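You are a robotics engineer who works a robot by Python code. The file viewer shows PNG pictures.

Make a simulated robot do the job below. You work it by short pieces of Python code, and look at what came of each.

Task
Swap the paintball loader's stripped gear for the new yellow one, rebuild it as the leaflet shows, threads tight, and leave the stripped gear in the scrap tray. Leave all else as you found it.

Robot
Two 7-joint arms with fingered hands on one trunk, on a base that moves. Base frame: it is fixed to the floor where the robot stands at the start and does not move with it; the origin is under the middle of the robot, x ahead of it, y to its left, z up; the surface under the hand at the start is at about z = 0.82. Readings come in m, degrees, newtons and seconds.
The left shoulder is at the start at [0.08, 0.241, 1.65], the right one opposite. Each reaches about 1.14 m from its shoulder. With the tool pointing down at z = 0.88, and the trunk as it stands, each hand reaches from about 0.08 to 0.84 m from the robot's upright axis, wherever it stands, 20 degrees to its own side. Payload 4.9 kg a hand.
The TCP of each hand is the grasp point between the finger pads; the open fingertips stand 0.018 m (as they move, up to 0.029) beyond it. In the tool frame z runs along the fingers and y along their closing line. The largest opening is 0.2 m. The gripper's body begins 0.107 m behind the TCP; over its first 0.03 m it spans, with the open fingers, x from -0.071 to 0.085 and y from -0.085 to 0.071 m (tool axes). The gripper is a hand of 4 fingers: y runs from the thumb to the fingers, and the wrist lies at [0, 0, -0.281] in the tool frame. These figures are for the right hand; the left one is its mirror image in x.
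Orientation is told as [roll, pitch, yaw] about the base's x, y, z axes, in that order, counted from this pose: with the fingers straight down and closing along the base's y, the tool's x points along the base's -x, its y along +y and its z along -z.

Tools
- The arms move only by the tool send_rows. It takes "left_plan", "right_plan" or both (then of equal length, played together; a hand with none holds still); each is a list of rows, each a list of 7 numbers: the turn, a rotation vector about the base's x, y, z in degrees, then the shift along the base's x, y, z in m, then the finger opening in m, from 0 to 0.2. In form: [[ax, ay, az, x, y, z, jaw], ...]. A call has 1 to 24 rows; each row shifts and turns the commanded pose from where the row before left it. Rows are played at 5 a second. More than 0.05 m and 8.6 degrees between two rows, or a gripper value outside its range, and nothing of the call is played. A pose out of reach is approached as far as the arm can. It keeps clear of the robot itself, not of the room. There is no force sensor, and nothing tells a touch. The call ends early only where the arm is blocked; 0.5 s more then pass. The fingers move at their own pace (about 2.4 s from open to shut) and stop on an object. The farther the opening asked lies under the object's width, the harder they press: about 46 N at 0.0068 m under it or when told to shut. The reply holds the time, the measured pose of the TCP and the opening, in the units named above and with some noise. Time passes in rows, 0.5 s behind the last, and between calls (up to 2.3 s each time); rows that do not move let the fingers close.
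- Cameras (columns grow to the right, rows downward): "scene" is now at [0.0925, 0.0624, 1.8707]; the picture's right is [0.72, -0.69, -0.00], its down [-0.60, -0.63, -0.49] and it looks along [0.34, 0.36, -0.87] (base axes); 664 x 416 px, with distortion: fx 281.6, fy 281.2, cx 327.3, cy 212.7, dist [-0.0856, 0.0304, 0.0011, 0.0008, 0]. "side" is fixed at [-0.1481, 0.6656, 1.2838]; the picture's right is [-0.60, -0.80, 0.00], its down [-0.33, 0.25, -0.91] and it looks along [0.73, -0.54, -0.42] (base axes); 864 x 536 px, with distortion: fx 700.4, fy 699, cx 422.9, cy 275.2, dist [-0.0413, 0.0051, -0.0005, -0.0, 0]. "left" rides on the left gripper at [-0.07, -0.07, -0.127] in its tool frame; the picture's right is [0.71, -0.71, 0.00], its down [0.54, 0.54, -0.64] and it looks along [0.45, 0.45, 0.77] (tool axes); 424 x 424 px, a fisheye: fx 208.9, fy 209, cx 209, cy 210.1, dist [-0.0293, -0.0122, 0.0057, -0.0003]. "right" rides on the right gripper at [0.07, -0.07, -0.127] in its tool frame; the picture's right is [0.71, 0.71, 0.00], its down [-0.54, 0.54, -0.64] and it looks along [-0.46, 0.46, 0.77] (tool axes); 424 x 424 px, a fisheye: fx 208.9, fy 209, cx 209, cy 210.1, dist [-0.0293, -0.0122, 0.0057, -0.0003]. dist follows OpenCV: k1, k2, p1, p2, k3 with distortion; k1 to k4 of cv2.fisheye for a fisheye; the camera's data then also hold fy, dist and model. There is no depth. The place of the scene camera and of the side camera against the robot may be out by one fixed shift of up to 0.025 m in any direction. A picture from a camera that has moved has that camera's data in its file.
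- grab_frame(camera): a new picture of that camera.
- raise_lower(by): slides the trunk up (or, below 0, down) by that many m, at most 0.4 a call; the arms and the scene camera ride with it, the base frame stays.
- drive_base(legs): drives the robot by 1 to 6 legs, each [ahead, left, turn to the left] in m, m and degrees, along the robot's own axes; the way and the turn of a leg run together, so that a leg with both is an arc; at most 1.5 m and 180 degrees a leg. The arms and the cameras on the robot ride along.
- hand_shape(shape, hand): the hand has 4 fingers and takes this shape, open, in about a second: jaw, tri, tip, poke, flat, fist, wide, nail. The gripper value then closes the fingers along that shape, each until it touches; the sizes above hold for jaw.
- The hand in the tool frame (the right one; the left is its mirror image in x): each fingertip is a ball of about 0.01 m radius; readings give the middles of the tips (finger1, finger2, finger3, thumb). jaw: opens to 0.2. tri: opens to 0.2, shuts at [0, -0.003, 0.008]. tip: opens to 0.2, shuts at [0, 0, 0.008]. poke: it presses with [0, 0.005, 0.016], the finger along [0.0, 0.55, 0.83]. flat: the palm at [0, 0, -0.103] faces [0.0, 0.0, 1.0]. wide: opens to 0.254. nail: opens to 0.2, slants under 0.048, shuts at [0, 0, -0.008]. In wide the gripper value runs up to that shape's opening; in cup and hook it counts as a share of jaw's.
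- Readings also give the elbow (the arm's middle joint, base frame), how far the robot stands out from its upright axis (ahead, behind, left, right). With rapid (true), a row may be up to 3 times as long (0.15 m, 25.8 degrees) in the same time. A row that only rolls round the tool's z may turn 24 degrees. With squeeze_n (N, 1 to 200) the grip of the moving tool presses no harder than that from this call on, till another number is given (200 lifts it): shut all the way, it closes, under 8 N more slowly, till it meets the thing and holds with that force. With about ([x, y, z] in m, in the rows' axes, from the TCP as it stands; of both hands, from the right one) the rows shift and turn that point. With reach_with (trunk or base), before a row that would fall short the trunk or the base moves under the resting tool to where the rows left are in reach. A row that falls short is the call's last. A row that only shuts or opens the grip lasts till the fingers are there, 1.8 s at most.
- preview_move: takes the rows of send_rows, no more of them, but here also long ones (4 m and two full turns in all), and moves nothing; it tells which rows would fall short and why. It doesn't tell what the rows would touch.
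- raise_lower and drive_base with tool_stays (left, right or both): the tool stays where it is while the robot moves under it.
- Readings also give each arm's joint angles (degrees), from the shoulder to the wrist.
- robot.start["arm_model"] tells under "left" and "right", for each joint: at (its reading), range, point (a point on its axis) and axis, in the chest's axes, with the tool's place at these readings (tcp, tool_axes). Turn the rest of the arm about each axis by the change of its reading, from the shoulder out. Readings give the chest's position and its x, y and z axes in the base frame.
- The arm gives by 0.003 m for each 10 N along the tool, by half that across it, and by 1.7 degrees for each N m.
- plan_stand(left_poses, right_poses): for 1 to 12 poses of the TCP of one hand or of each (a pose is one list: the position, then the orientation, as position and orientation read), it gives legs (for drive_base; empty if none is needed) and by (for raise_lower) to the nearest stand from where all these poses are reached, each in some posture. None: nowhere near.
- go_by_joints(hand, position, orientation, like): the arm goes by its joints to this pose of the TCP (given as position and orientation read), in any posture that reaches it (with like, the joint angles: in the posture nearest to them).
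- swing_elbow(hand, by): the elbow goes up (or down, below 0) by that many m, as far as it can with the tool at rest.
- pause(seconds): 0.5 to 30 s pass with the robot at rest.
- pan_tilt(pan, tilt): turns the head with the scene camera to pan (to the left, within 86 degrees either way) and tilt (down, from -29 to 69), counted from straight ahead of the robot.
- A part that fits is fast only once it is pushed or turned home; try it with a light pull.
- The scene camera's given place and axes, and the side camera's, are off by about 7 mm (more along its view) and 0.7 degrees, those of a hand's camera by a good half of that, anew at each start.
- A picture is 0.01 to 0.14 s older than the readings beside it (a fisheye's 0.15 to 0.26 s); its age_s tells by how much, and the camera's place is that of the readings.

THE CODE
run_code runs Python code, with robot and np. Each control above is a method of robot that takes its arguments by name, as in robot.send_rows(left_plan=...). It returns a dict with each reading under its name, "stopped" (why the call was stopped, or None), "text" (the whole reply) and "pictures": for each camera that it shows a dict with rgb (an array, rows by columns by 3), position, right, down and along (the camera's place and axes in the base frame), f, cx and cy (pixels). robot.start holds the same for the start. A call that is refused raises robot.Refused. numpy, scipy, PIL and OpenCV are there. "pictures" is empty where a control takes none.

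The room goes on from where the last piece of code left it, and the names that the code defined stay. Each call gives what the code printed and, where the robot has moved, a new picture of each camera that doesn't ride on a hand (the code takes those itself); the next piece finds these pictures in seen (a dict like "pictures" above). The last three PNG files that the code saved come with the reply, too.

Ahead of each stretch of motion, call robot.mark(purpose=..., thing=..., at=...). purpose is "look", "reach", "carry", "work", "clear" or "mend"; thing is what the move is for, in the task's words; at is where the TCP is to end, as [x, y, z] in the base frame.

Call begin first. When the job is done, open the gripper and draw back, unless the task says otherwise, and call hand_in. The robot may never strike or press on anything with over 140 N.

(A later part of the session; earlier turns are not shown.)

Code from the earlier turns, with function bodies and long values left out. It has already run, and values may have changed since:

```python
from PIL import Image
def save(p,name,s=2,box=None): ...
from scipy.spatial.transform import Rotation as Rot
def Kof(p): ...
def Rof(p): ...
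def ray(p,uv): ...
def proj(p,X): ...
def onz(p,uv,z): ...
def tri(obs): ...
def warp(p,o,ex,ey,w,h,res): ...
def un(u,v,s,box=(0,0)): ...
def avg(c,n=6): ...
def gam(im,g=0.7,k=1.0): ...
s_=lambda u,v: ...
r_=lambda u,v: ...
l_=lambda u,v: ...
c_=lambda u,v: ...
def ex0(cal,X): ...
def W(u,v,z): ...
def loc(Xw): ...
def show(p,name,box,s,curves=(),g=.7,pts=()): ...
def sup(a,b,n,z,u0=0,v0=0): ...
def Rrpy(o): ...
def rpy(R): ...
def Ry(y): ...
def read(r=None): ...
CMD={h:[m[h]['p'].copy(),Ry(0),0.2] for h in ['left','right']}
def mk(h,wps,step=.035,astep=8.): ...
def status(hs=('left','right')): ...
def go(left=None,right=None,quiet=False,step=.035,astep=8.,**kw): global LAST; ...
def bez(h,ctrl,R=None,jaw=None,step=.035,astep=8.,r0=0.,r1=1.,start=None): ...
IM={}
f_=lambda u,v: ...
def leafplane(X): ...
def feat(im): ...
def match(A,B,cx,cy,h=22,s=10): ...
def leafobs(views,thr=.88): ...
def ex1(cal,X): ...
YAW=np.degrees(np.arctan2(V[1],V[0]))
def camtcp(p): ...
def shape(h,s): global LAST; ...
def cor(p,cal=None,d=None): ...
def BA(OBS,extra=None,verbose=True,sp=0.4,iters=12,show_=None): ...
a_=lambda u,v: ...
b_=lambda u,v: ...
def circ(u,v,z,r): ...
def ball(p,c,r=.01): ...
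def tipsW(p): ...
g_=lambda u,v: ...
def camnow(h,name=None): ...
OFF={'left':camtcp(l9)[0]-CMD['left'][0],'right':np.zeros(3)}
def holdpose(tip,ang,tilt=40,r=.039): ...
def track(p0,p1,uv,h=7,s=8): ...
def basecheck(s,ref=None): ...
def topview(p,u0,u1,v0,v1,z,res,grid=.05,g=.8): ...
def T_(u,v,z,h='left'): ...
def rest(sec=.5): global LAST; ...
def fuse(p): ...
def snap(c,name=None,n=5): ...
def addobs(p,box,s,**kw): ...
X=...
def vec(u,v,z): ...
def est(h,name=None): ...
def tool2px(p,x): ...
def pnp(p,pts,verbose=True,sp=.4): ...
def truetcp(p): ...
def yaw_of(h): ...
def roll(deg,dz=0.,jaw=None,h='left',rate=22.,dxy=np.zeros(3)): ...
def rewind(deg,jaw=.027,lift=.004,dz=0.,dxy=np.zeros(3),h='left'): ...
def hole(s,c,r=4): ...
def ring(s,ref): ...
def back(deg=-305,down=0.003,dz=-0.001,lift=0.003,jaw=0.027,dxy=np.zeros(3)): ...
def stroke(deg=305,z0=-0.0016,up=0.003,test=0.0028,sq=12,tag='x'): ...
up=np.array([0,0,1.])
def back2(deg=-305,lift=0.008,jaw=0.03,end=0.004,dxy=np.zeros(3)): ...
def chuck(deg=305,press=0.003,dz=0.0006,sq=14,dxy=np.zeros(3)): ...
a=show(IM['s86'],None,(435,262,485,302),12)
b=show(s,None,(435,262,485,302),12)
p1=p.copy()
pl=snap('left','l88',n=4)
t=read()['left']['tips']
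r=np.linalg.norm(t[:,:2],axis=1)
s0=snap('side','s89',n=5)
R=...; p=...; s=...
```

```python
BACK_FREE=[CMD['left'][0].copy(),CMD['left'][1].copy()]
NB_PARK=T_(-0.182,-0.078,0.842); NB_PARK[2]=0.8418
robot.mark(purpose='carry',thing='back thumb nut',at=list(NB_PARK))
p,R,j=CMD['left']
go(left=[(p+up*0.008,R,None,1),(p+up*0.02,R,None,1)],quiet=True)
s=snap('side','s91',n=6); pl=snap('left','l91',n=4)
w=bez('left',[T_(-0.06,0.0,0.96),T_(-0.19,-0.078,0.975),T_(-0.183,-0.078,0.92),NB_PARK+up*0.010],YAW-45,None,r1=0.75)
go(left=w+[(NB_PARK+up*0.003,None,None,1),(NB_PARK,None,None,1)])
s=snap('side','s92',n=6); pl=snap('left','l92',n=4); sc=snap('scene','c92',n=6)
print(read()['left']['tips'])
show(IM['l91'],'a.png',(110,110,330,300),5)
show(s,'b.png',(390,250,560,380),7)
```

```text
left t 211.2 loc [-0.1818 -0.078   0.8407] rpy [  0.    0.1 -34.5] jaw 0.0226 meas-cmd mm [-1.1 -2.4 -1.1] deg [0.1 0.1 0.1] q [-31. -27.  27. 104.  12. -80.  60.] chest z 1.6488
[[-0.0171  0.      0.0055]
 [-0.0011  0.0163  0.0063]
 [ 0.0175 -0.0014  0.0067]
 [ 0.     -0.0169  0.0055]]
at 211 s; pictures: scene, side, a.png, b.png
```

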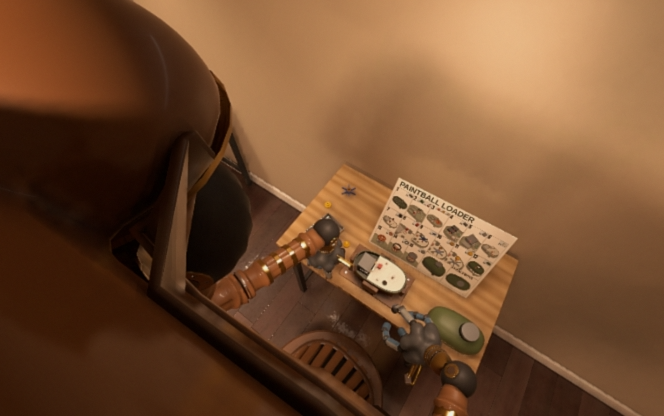

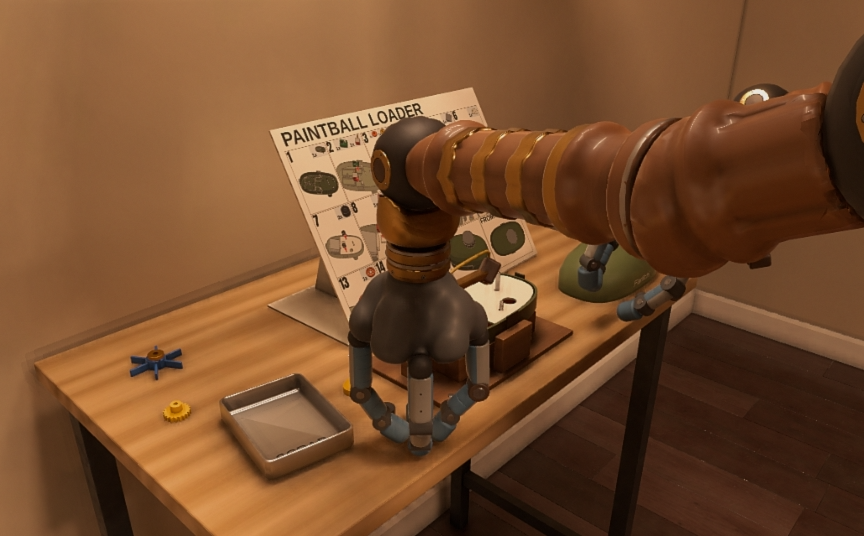

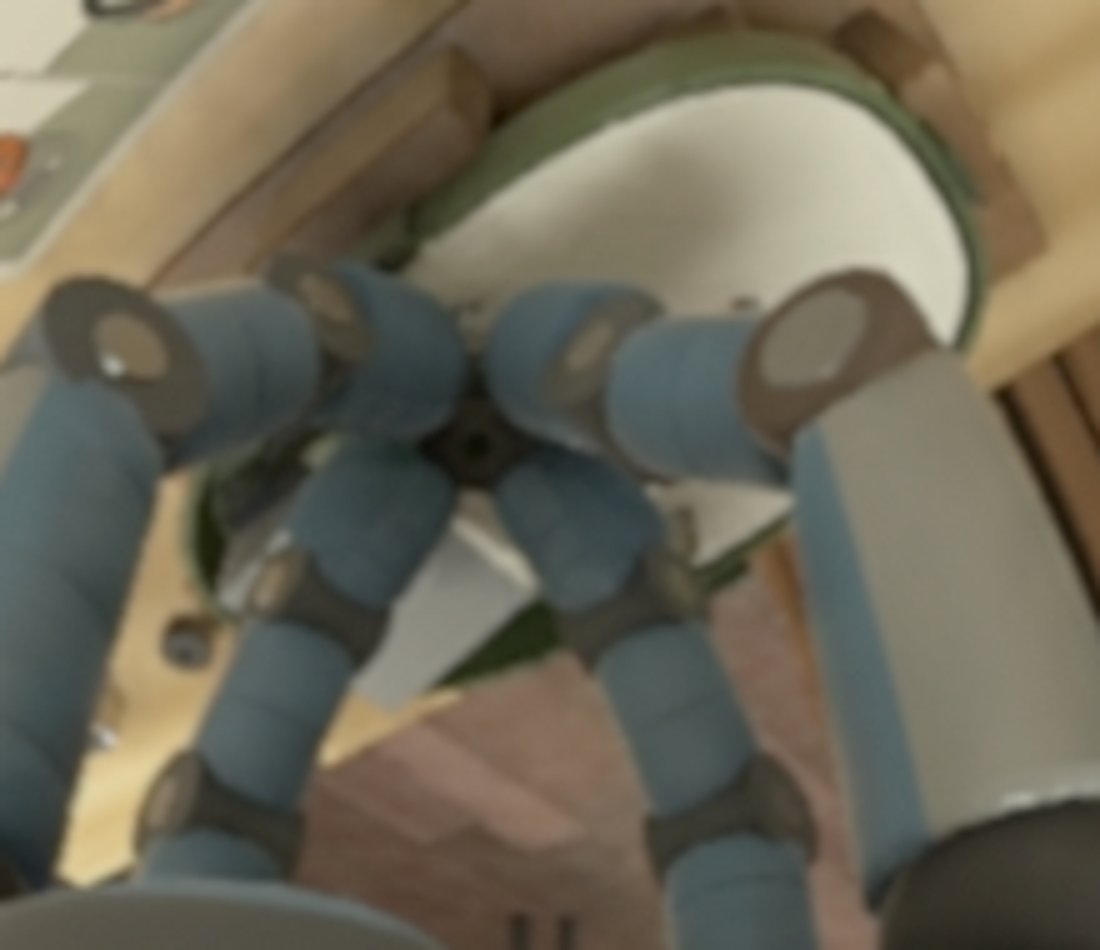

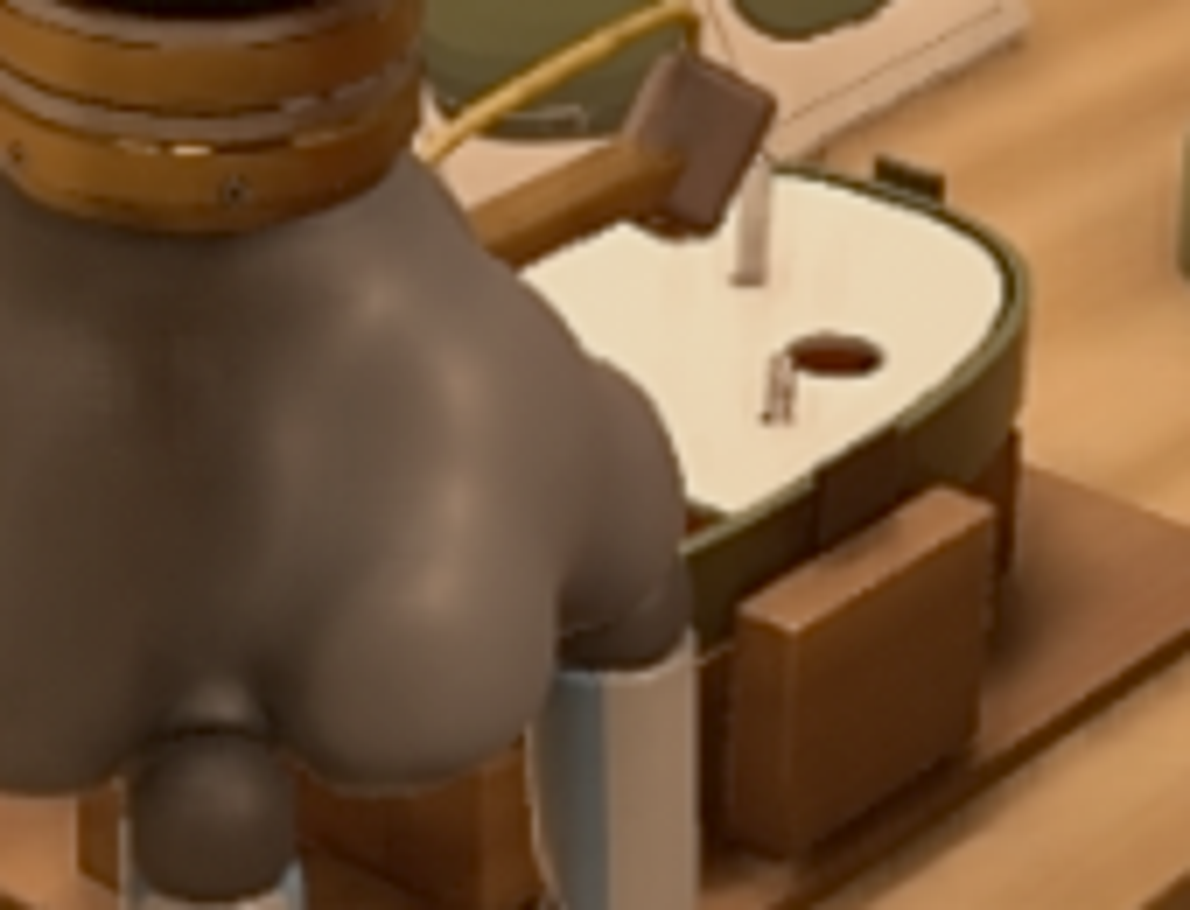

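```python
show(IM['s81'],'a.png',(405,268,495,343),12)
show(IM['l68'],'b.png',(100,70,270,200),7)
show(IM['l77'],'c.png',(200,180,330,290),8)
print(X.keys() if isinstance(X,dict) else type(X))
print({k:loc(v).round(4).tolist() for k,v in X.items()} if isinstance(X,dict) else '')
```

```text
dict_keys(['pBL', 'pFL', 'pFR', 'pBR', 'sFL', 'sBR', 'lb1', 'lb2', 'lb3', 'lb4', 'lid', 'fBL', 'fBR', 'fTR', 'gear', 'tBL', 'tFL', 'tFR', 'fb1', 'fb2', 'fb3', 'fb4', 'nutF', 'nutB', 'ring', 'dBL', 'dFL', 'dhole', 'bc1', 'bc2', 'bc3', 'rib1', 'rib2', 'red', 'bl1', 'bl2', 'bl3', 'bl4', 'L0.040_0.020', 'L0.040_0.050', 'L0.040_0.140', 'L0.040_0.170', 'L0.040_0.200', 'L0.040_0.230', 'L0.040_0.260', 'L0.073_0.050', 'L0.073_0.080', 'L0.073_0.110', 'L0.073_0.140', 'L0.073_0.170', 'L0.073_0.200', 'L0.073_0.230', 'L0.073_0.260', 'L0.107_0.020', 'L0.107_0.050', 'L0.107_0.080', 'L0.107_0.170', 'L0.107_0.200', 'L0.107_0.230', 'L0.107_0.260', 'L0.140_0.020', 'L0.140_0.050', 'L0.140_0.080', 'L0.140_0.110', 'L0.140_0.140', 'L0.140_0.170', 'L0.140_0.200', 'L0.140_0.230', 'L0.140_0.260', 'L0.173_0.020', 'L0.173_0.050', 'L0.173_0.080', 'L0.173_0.140', 'L0.173_0.170', 'L0.173_0.200', 'L0.173_0.230', 'L0.173_0.260', 'L0.207_0.050', 'L0.207_0.080', 'L0.207_0.110', 'L0.207_0.140', 'L0.207_0.170', 'L0.207_0.200', 'L0.207_0.230', 'L0.207_0.290', 'L0.240_0.050', 'L0.240_0.080', 'L0.240_0.110', 'L0.240_0.140', 'L0.240_0.170', 'L0.240_0.200', 'L0.273_0.050', 'L0.273_0.080', 'L0.273_0.110', 'L0.273_0.140', 'L0.273_0.170', 'L0.273_0.200', 'L0.273_0.230', 'L0.273_0.290', 'L0.306_0.140', 'L0.306_0.170', 'L0.306_0.200', 'L0.340_0.260', 'L0.373_0.260', 'L0.406_0.260'])
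{'pBL': [-0.1231, 0.0729, 0.8251], 'pFL': [-0.1236, -0.0756, 0.8246], 'pFR': [0.125, -0.0736, 0.8249], 'pBR': [0.1244, 0.0735, 0.825], 'sFL': [-0.1037, -0.0563, 0.8279], 'sBR': [0.1055, 0.0547, 0.8259], 'lb1': [-0.1124, 0.0156, 0.8733], 'lb2': [-0.1124, -0.0183, 0.8735], 'lb3': [-0.1005, -0.0186, 0.8734], 'lb4': [-0.1008, 0.0155, 0.8745], 'lid': [0.0253, -0.002, 0.9794], 'fBL': [-0.1027, 0.1027, 0.8217], 'fBR': [0.317, 0.1161, 0.8219], 'fTR': [0.3104, 0.2636, 1.0852], 'gear': [-0.3331, 0.1485, 0.8277], 'tBL': [-0.4043, 0.3764, 0.821], 'tFL': [-0.4001, -0.1154, 0.8219], 'tFR': [0.4449, -0.1109, 0.8169], 'fb1': [-0.0284, -0.0705, 0.874], 'fb2': [0.0309, -0.07, 0.8725], 'fb3': [-0.0291, -0.0585, 0.8735], 'fb4': [0.0308, -0.0585, 0.8736], 'nutF': [0.0086, -0.0365, 0.9029], 'nutB': [0.0102, 0.0357, 0.9019], 'ring': [0.0506, -0.0016, 0.9136], 'dBL': [-0.0245, 0.0512, 0.8882], 'dFL': [-0.0261, -0.0512, 0.8877], 'dhole': [0.0358, -0.0308, 0.887], 'bc1': [-0.0776, -0.0272, 0.9047], 'bc2': [-0.0764, 0.0283, 0.9046], 'bc3': [-0.0295, -0.0277, 0.8933], 'rib1': [-0.0222, -0.0194, 0.8999], 'rib2': [-0.0213, 0.0202, 0.9006], 'red': [-0.0067, 0.0118, 0.899], 'bl1': [0.0172, -0.0005, 0.896], 'bl2': [0.0669, -0.0306, 0.8966], 'bl3': [0.0848, -0.0011, 0.8964], 'bl4': [0.0345, 0.029, 0.8959], 'L0.040_0.020': [-0.0695, 0.2419, 1.0673], 'L0.040_0.050': [-0.068, 0.2275, 1.0418], 'L0.040_0.140': [-0.0681, 0.1825, 0.9635], 'L0.040_0.170': [-0.0677, 0.1676, 0.9373], 'L0.040_0.200': [-0.0676, 0.1526, 0.9113], 'L0.040_0.230': [-0.0673, 0.1375, 0.885], 'L0.040_0.260': [-0.0638, 0.124, 0.861], 'L0.073_0.050': [-0.0355, 0.2284, 1.0415], 'L0.073_0.080': [-0.0354, 0.2133, 1.0153], 'L0.073_0.110': [-0.0352, 0.1983, 0.9891], 'L0.073_0.140': [-0.0348, 0.1838, 0.9636], 'L0.073_0.170': [-0.0347, 0.1687, 0.9373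], 'L0.073_0.200': [-0.0345, 0.1537, 0.9111], 'L0.073_0.230': [-0.0343, 0.1388, 0.885], 'L0.073_0.260': [-0.0343, 0.1237, 0.859], 'L0.107_0.020': [-0.0019, 0.2446, 1.0678], 'L0.107_0.050': [-0.0016, 0.2296, 1.0415], 'L0.107_0.080': [-0.0015, 0.2145, 1.0152], 'L0.107_0.170': [-0.0009, 0.1698, 0.9372], 'L0.107_0.200': [-0.0008, 0.1548, 0.911], 'L0.107_0.230': [-0.0007, 0.1398, 0.8847], 'L0.107_0.260': [-0.0005, 0.1249, 0.8587], 'L0.140_0.020': [0.0311, 0.2458, 1.0678], 'L0.140_0.050': [0.0313, 0.2307, 1.0415], 'L0.140_0.080': [0.0316, 0.2157, 1.0152], 'L0.140_0.110': [0.0316, 0.2006, 0.989], 'L0.140_0.140': [0.032, 0.1861, 0.9635], 'L0.140_0.170': [0.032, 0.171, 0.9372], 'L0.140_0.200': [0.035, 0.1564, 0.9116], 'L0.140_0.230': [0.0324, 0.1411, 0.8849], 'L0.140_0.260': [0.0344, 0.1271, 0.8606], 'L0.173_0.020': [0.065, 0.2469, 1.0677], 'L0.173_0.050': [0.0651, 0.2319, 1.0414], 'L0.173_0.080': [0.0651, 0.2168, 1.0152], 'L0.173_0.140': [0.0656, 0.187, 0.9632], 'L0.173_0.170': [0.0658, 0.1721, 0.9371], 'L0.173_0.200': [0.0658, 0.1571, 0.911], 'L0.173_0.230': [0.0676, 0.1429, 0.8862], 'L0.173_0.260': [0.0681, 0.1281, 0.8602], 'L0.207_0.050': [0.0984, 0.233, 1.0413], 'L0.207_0.080': [0.0983, 0.218, 1.0152], 'L0.207_0.110': [0.0984, 0.2028, 0.9888], 'L0.207_0.140': [0.0987, 0.1882, 0.9632], 'L0.207_0.170': [0.0987, 0.1732, 0.9371], 'L0.207_0.200': [0.099, 0.1582, 0.9109], 'L0.207_0.230': [0.0993, 0.1432, 0.8848], 'L0.207_0.290': [0.1012, 0.1146, 0.8347], 'L0.240_0.050': [0.1318, 0.234, 1.0412], 'L0.240_0.080': [0.1322, 0.2191, 1.0151], 'L0.240_0.110': [0.1316, 0.2039, 0.9888], 'L0.240_0.140': [0.1324, 0.1894, 0.9632], 'L0.240_0.170': [0.1329, 0.1745, 0.9373], 'L0.240_0.200': [0.1328, 0.1593, 0.9109], 'L0.273_0.050': [0.1647, 0.235, 1.0409], 'L0.273_0.080': [0.1659, 0.2202, 1.0149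], 'L0.273_0.110': [0.1655, 0.2051, 0.9886], 'L0.273_0.140': [0.1659, 0.1905, 0.9633], 'L0.273_0.170': [0.1665, 0.1754, 0.9369], 'L0.273_0.200': [0.1668, 0.1604, 0.9106], 'L0.273_0.230': [0.1669, 0.1452, 0.8842], 'L0.273_0.290': [0.1682, 0.1166, 0.834], 'L0.306_0.140': [0.1988, 0.1916, 0.9633], 'L0.306_0.170': [0.1993, 0.1768, 0.9372], 'L0.306_0.200': [0.1989, 0.1616, 0.9108], 'L0.340_0.260': [0.2345, 0.1336, 0.8598], 'L0.373_0.260': [0.264, 0.1336, 0.8579], 'L0.406_0.260': [0.2995, 0.1351, 0.8583]}
at 211 s; pictures: a.png, b.png, c.png
```

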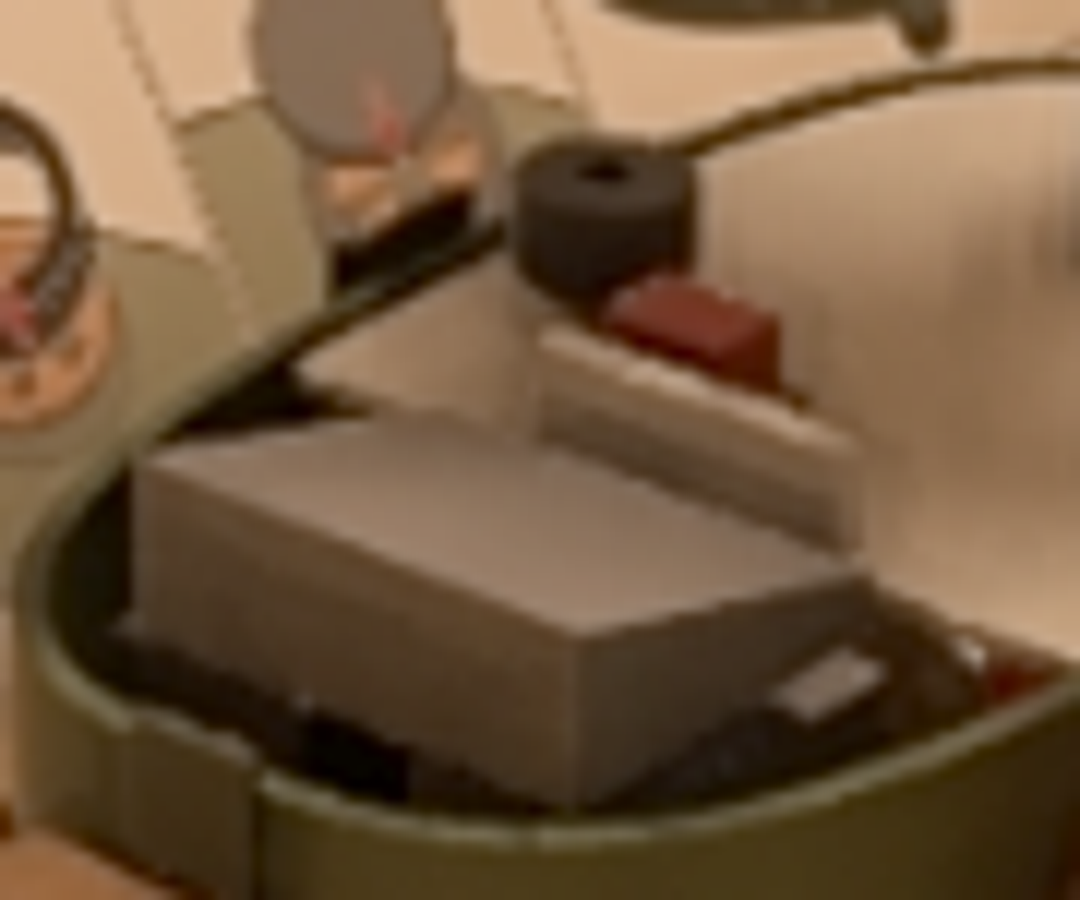

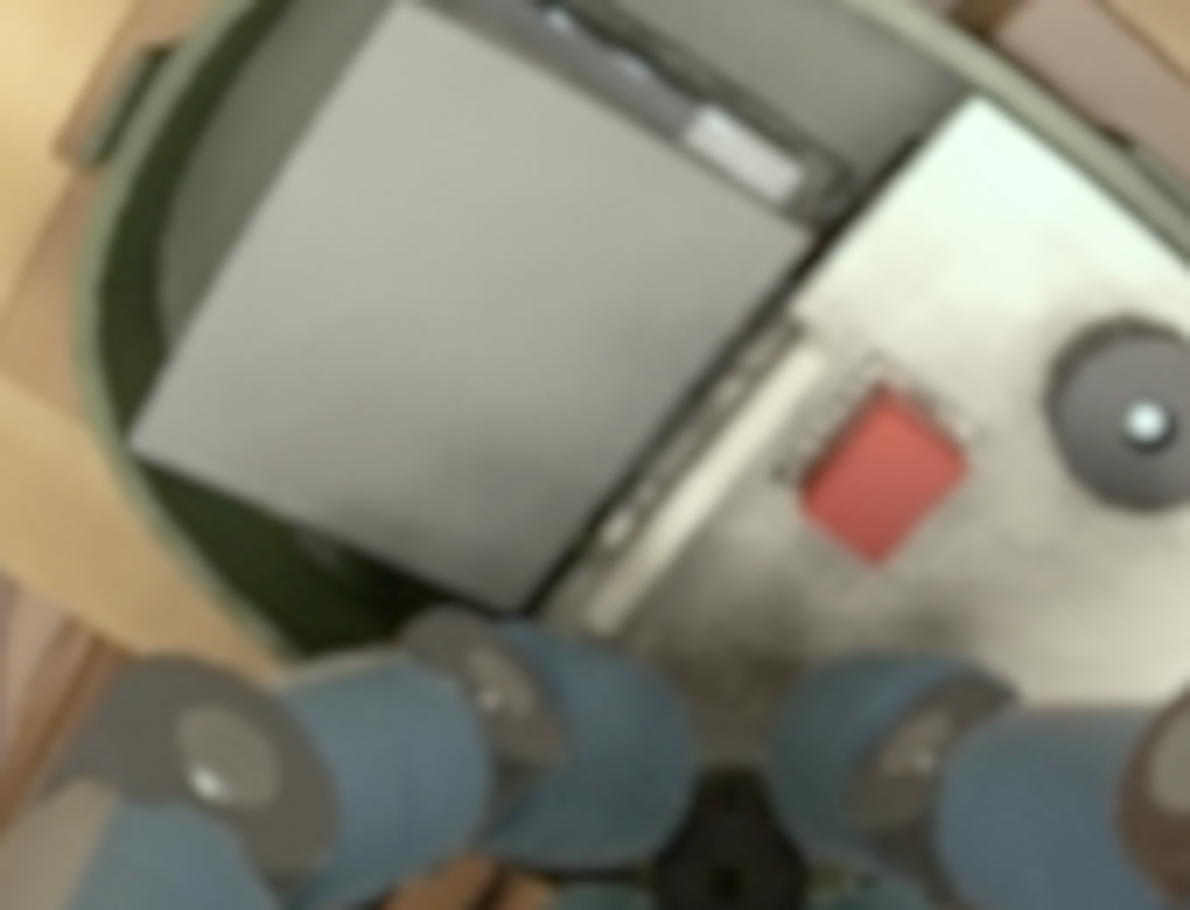

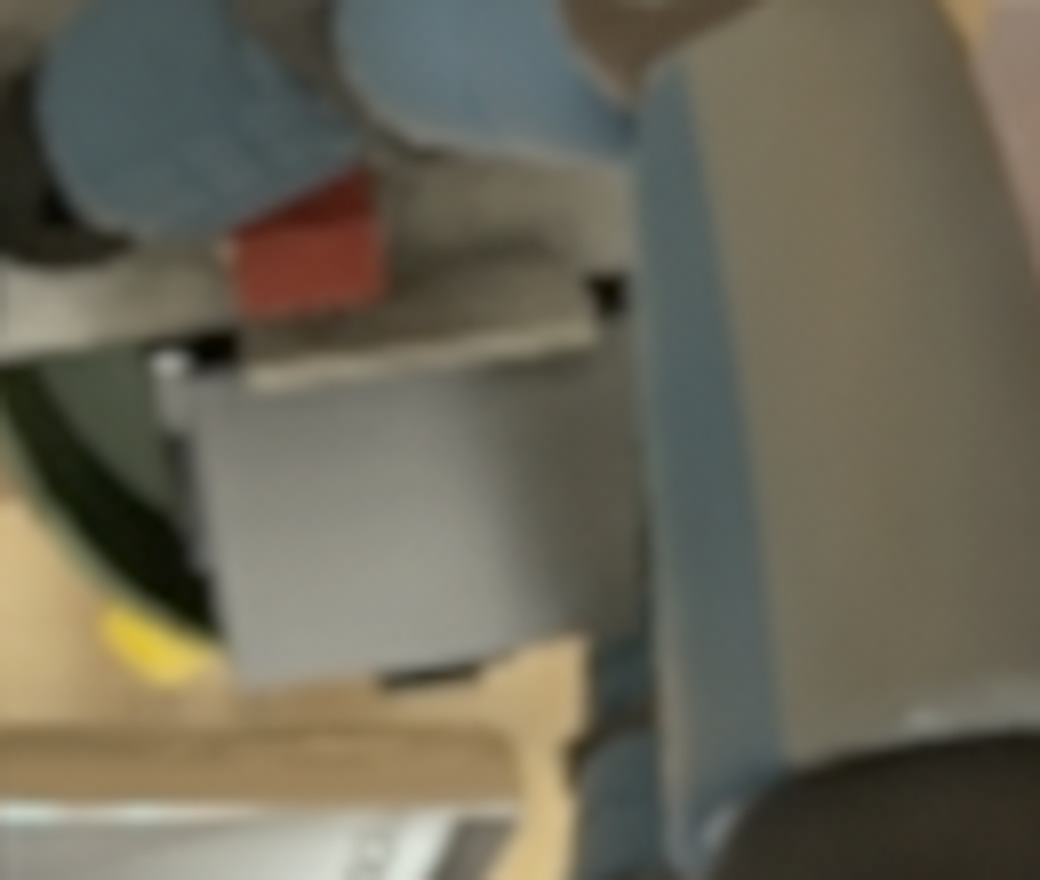

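```python
print(OFF, loc(CMD['right'][0]))
LWAIT=T_(-0.255,-0.01,0.975)
robot.mark(purpose='clear',thing='back thumb nut',at=list(LWAIT))
p,R,j=CMD['left']
wl=[(p+up*0.0005,R,0.026,1),(p+up*0.002,R,0.034,1),(p+up*0.012,R,0.036,1)]
wl+=bez('left',[p+up*0.10,LWAIT],YAW-80,0.05,r0=0.4,start=[p+up*0.012,R,0.036])
def tiltR(delta,tilt_u=0.):  # yaw YAW+delta, then lean about the loader's u axis
    return Rot.from_rotvec(vec(1,0,0)*tilt_u,degrees=True).as_matrix()@Ry(YAW+delta)
RD=tiltR(0,7.)
print('tool axes in loader frame',[np.round(loc(W(0,0,0)+RD[:,i]),3) for i in range(3)])
RUP=W(0.07,-0.06,0.985)
wr=bez('right',[W(0.14,-0.13,0.97),RUP],RD,0.10,r0=0.15)
pv=robot.preview_move(right_plan=mk('right',wr+[(W(-0.0225,-0.011,0.899),RD,0.02,3)])[0]); print(pv['text'][:600])
```

```text
{'left': array([-0.0011, -0.0022,  0.0005]), 'right': array([0., 0., 0.])} [ 0.1422 -0.1147  0.8941]
tool axes in loader frame [array([-0.   , -0.993, -0.122]), array([-1., -0.,  0.]), array([ 0.   ,  0.122, -0.993])]
every row is in reach
right fingertips at the last pose, as now bent (base frame): [[0.397, 0.171, 0.886], [0.429, 0.217, 0.891], [0.474, 0.185, 0.896], [0.443, 0.139, 0.891]]
at 211 s; pictures: scene, side
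```

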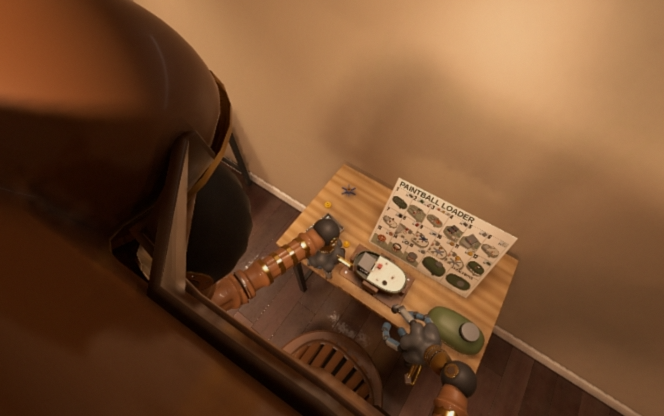

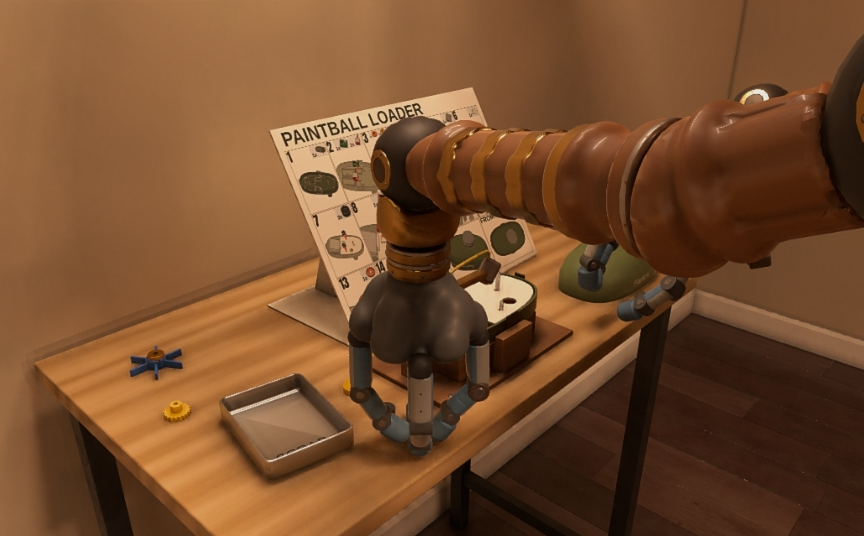

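```python
go(left=wl,right=[(None,None,None,3)]+wr)
robot.mark(purpose='reach',thing='deck',at=list(W(-0.0225,-0.011,0.899)))
shape('right','nail'); CMD['right'][2]=0.2
s=snap('side','s93',n=5); pr=snap('right','r93',n=4); pl=snap('left','l93',n=4)
show(s,'a.png',(320,360,480,480),6)
show(pr,'b.png',(0,0,424,424),2.4,pts=[X['rib1'],X['rib2'],X['dhole'],X['dFL'],X['dBL'],X['red']])
```

```text
left t 214.3 loc [-0.2533 -0.0109  0.9729] rpy [  0.   -0.1 -69.6] jaw 0.0509 meas-cmd mm [-1.7 -4.  -1.6] deg [-0.1 -0.  -0. ] q [-45. -26.  52. 116.  21. -98.  20.] chest z 1.649
right t 214.3 loc [ 0.07   -0.0614  0.985 ] rpy [ 0.  -6.9 10.4] jaw 0.0986 meas-cmd mm [-1.4 -0.2  0. ] deg [-0.   0.1 -0. ] q [-26.  -4. -20. 108.  -5. -99. -55.] chest z 1.649
[[ 0.1436 -0.0001 -0.0122]
 [ 0.0006  0.1092  0.0078]
 [-0.1435 -0.0002 -0.0114]
 [ 0.0002 -0.109   0.009 ]] 0.1924
at 215 s; pictures: scene, side, a.png, b.png
```

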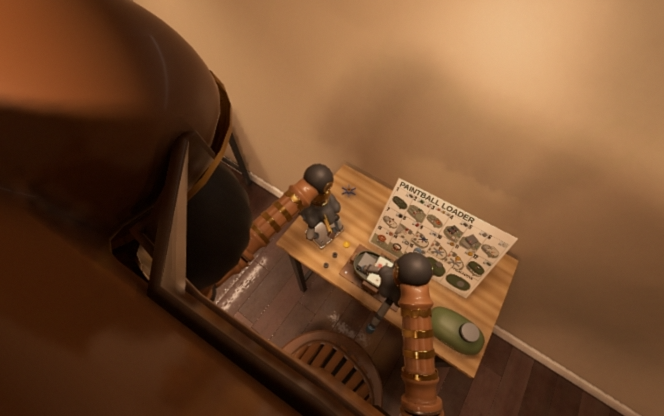

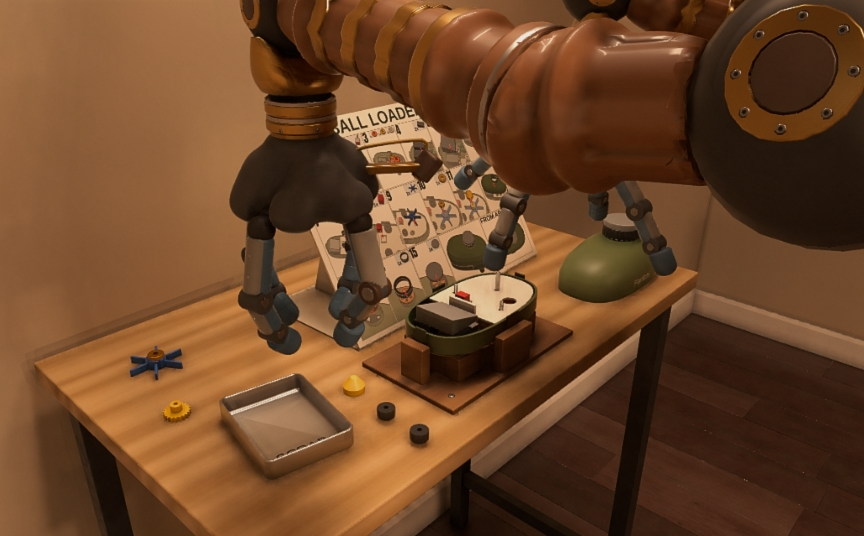

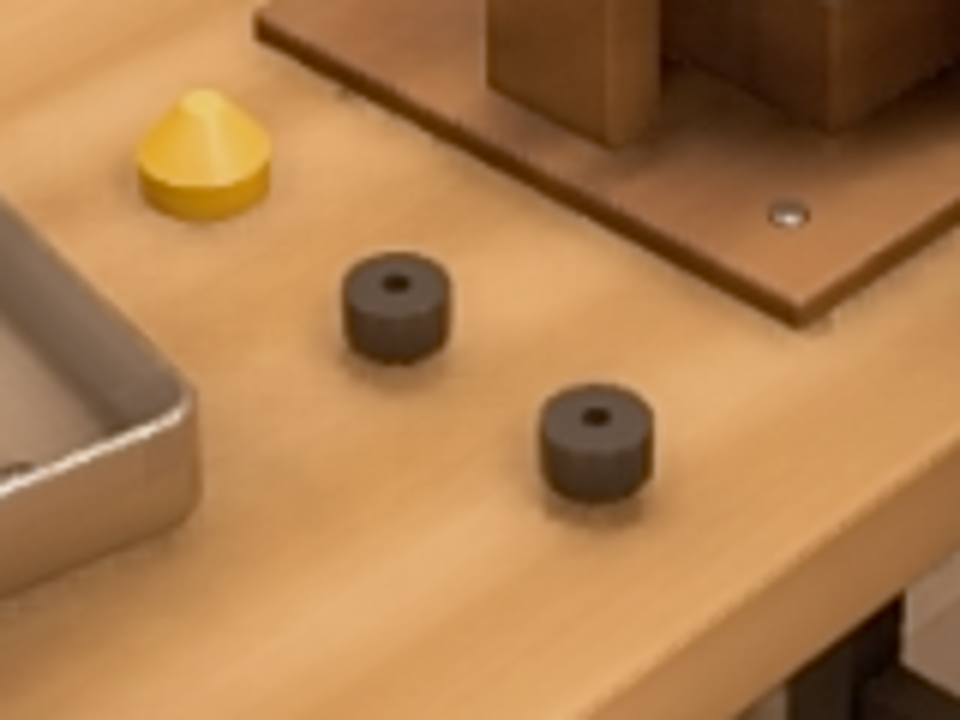

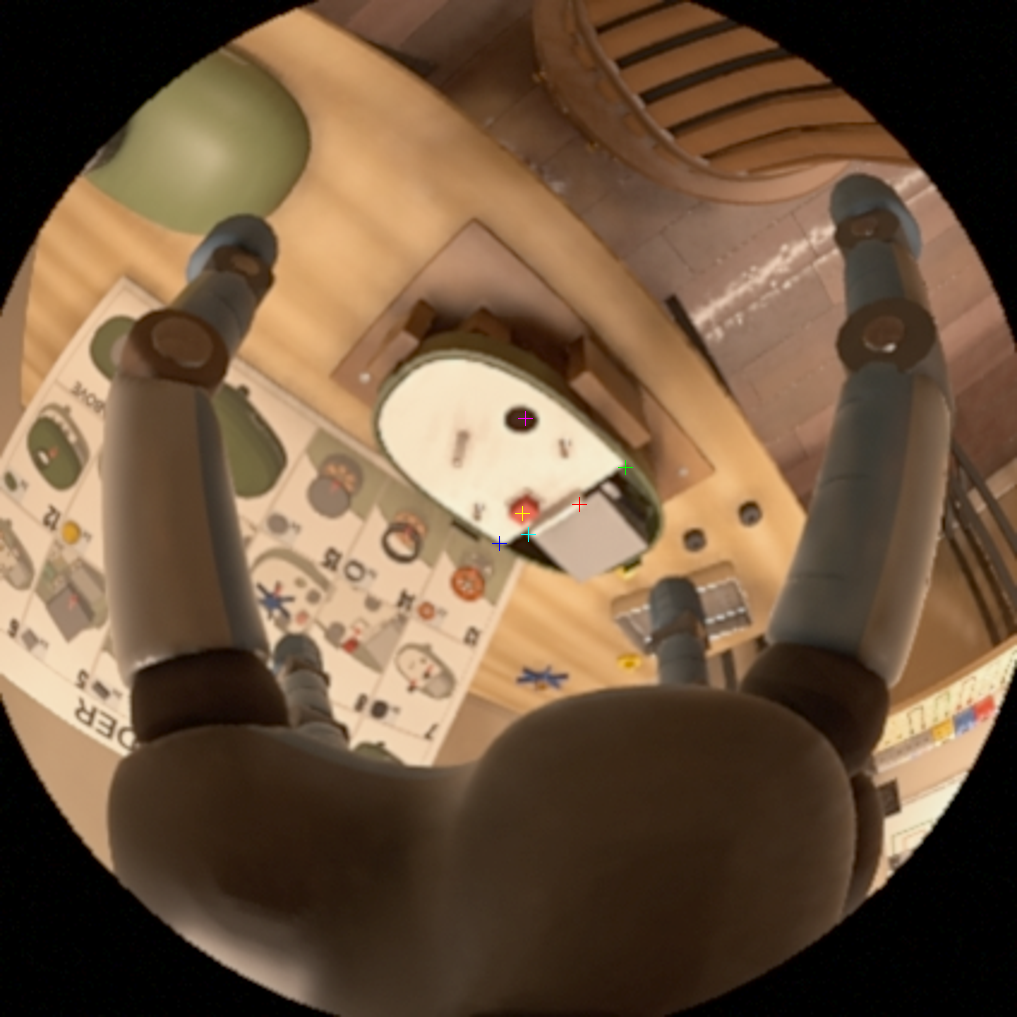

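```python
show(s,'c.png',(435,275,495,325),16,pts=[X['rib1'],X['rib2'],X['red'],X['bc3']])
RIBG=np.array([-0.0222,-0.0125])
t=W(RIBG[0],RIBG[1],0.922)-vec(0.0005,-0.001,0.0003)
w=bez('right',[W(0.01,-0.03,0.985),W(RIBG[0],RIBG[1],0.96),t],RD,None,step=0.016)
w=[(a[0],a[1],0.018,1) for a in w]; print(len(w))
go(right=w+[(None,None,None,2)],squeeze_n=200)
s=snap('side','s94',n=5); pr=snap('right','r94',n=4)
print(read()['right']['tips'])
show(s,'a.png',(400,220,560,340),6)
show(pr,'b.png',(130,110,290,270),6,pts=[X['rib1'],X['rib2'],X['dhole'],X['dFL'],X['dBL'],X['red']])
```

```text
11
right t 219.1 loc [-0.0227 -0.0128  0.9212] rpy [ 0.  -6.9 10.4] jaw 0.0177 meas-cmd mm [-1.3 -0.3 -0.5] deg [-0.   0.1 -0. ] q [-31.   9. -25.  86.  -1. -89. -45.] chest z 1.6492
[[ 0.1399  0.     -0.0081]
 [-0.0002  0.018  -0.007 ]
 [-0.1464  0.0001 -0.0125]
 [-0.0002 -0.0193 -0.0074]]
at 219 s; pictures: scene, side, c.png, a.png, b.png
```

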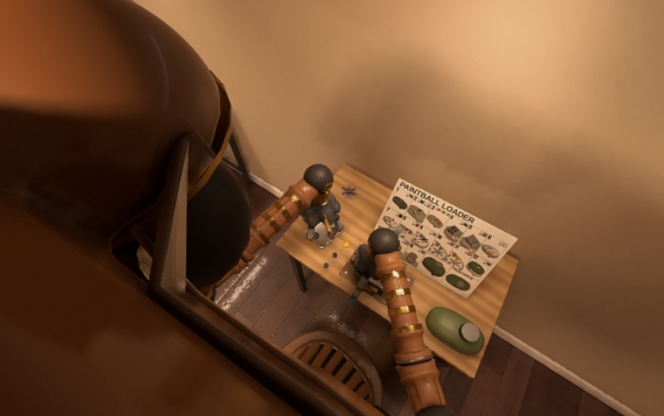

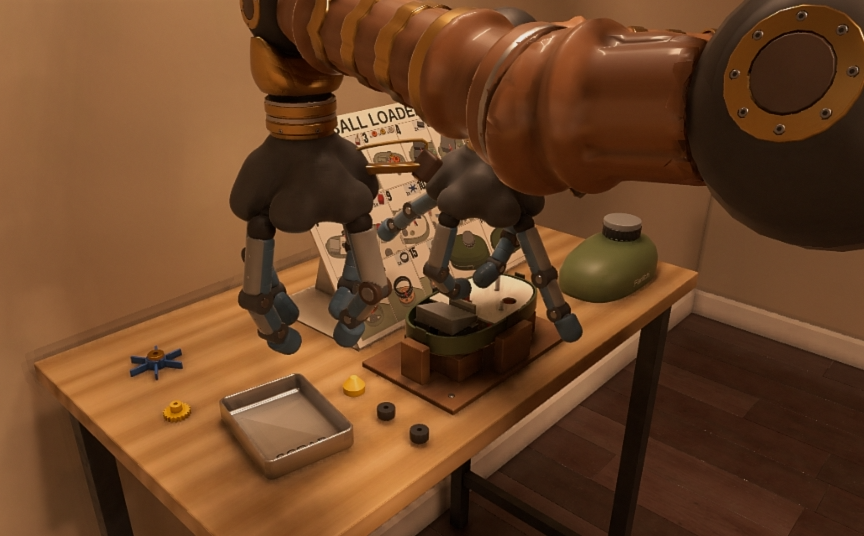

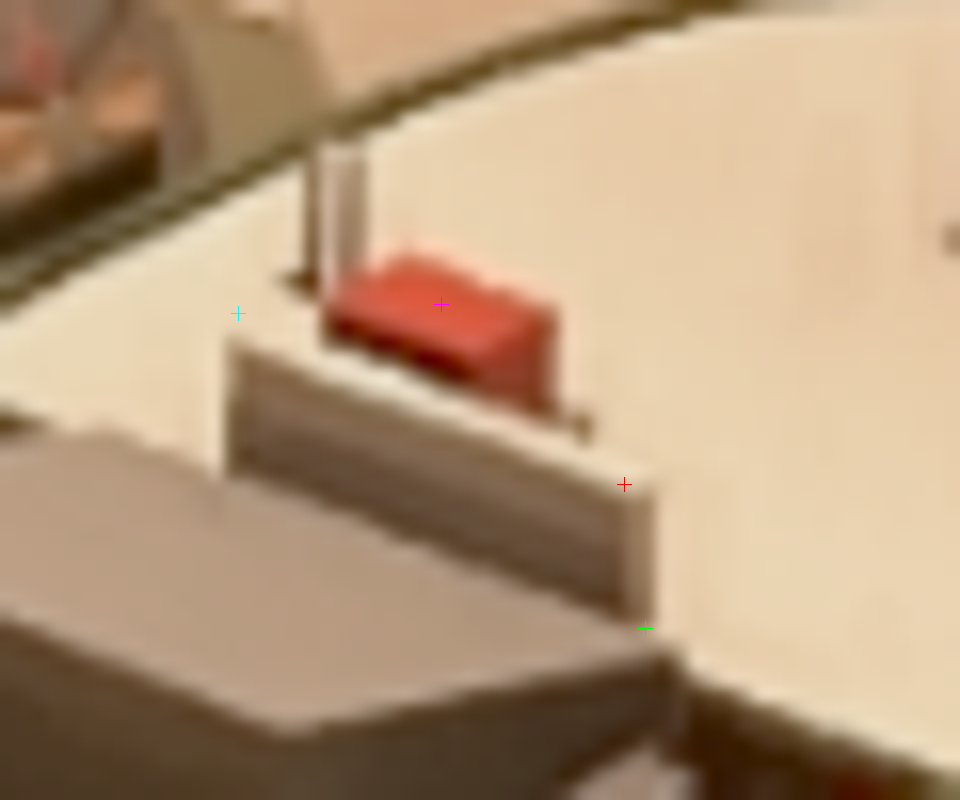

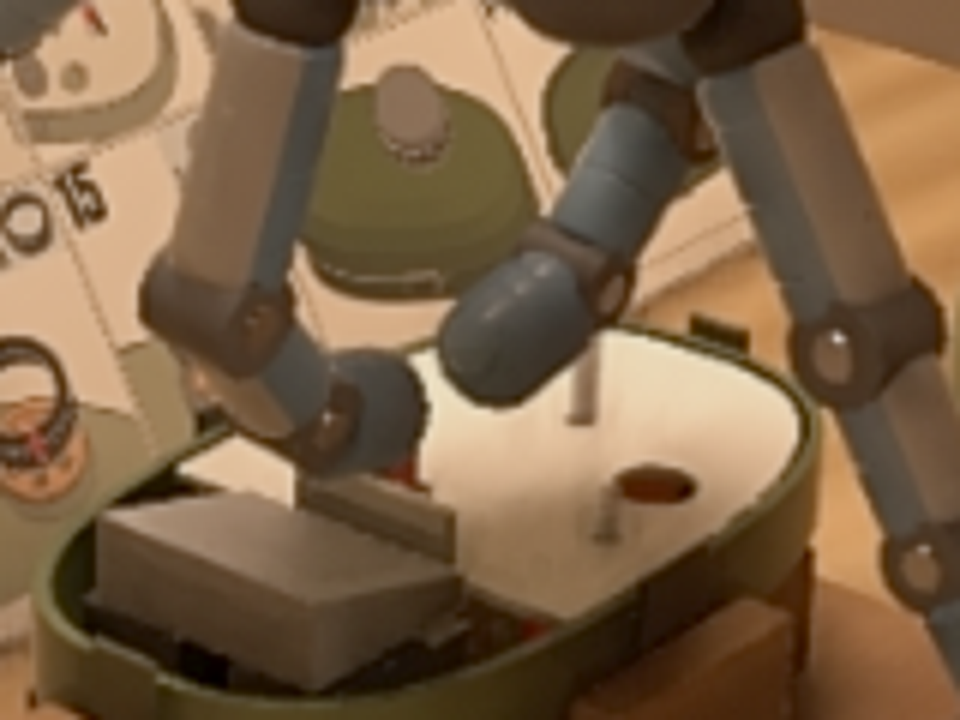

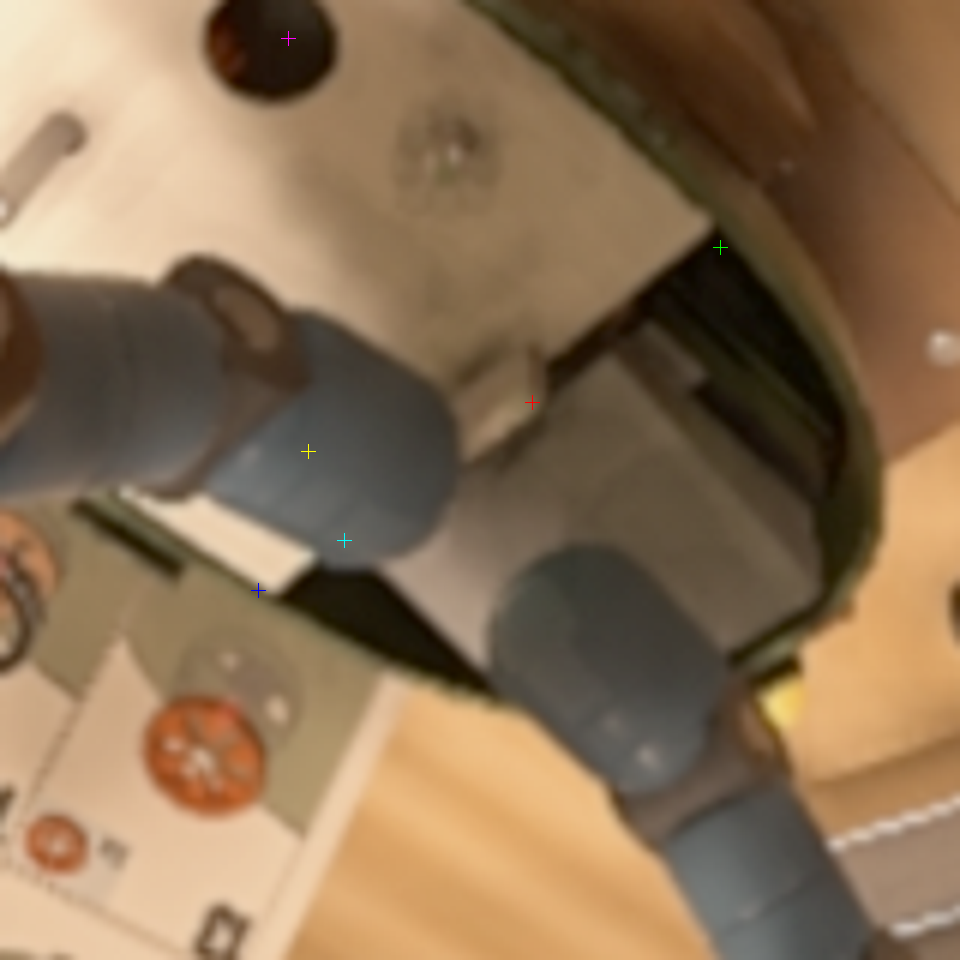

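```python
p,R,j=CMD['right']; p1=p+vec(0.0006,0.0015,0); p1[2]=0.8988
go(right=[(p1+up*0.010,R,0.016,1),(p1+up*0.003,R,0.016,1),(p1,R,0.016,1)])
print(read()['right']['tips'])
go(right=[(None,None,0.0,1),(None,None,0.0,2)],squeeze_n=30)
s=snap('side','s95',n=5); pr=snap('right','r95',n=4)
print(read()['right']['tips']); basecheck(s,IM['s93'])
show(s,'a.png',(400,240,560,360),6)
show(pr,'b.png',(90,60,330,300),4)
```

```text
right t 220.0 loc [-0.0202 -0.0107  0.8998] rpy [ 0.  -6.9 10.4] jaw 0.0160 meas-cmd mm [-0.3 -2.   1. ] deg [-0.   0.1 -0. ] q [-31.   9. -25.  82.  -1. -86. -45.] chest z 1.6492
[[ 0.1433 -0.0004 -0.0114]
 [-0.0002  0.0167 -0.0072]
 [-0.1464  0.0001 -0.0125]
 [ 0.0004 -0.0181 -0.0074]]
right t 221.5 loc [-0.0208 -0.0125  0.9001] rpy [-0.  -6.9 10.5] jaw 0.0000 meas-cmd mm [-2.2 -1.8  1.3] deg [-0.   0.1  0.1] q [-31.   9. -25.  82.  -1. -86. -45.] chest z 1.6492
[[ 0.1393  0.0003 -0.0076]
 [ 0.0004  0.0089 -0.0081]
 [-0.1384 -0.0001 -0.006 ]
 [-0.0004 -0.0083 -0.0086]]
base px shift: cover corner ([-7.090000152587891, 1.2400000095367432], 0.86) left cover corner ([-0.05000000074505806, -0.019999999552965164], 0.99) tab ([0.44999998807907104, 0.3400000035762787], 0.64)
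at 222 s; pictures: scene, side, a.png, b.png
```

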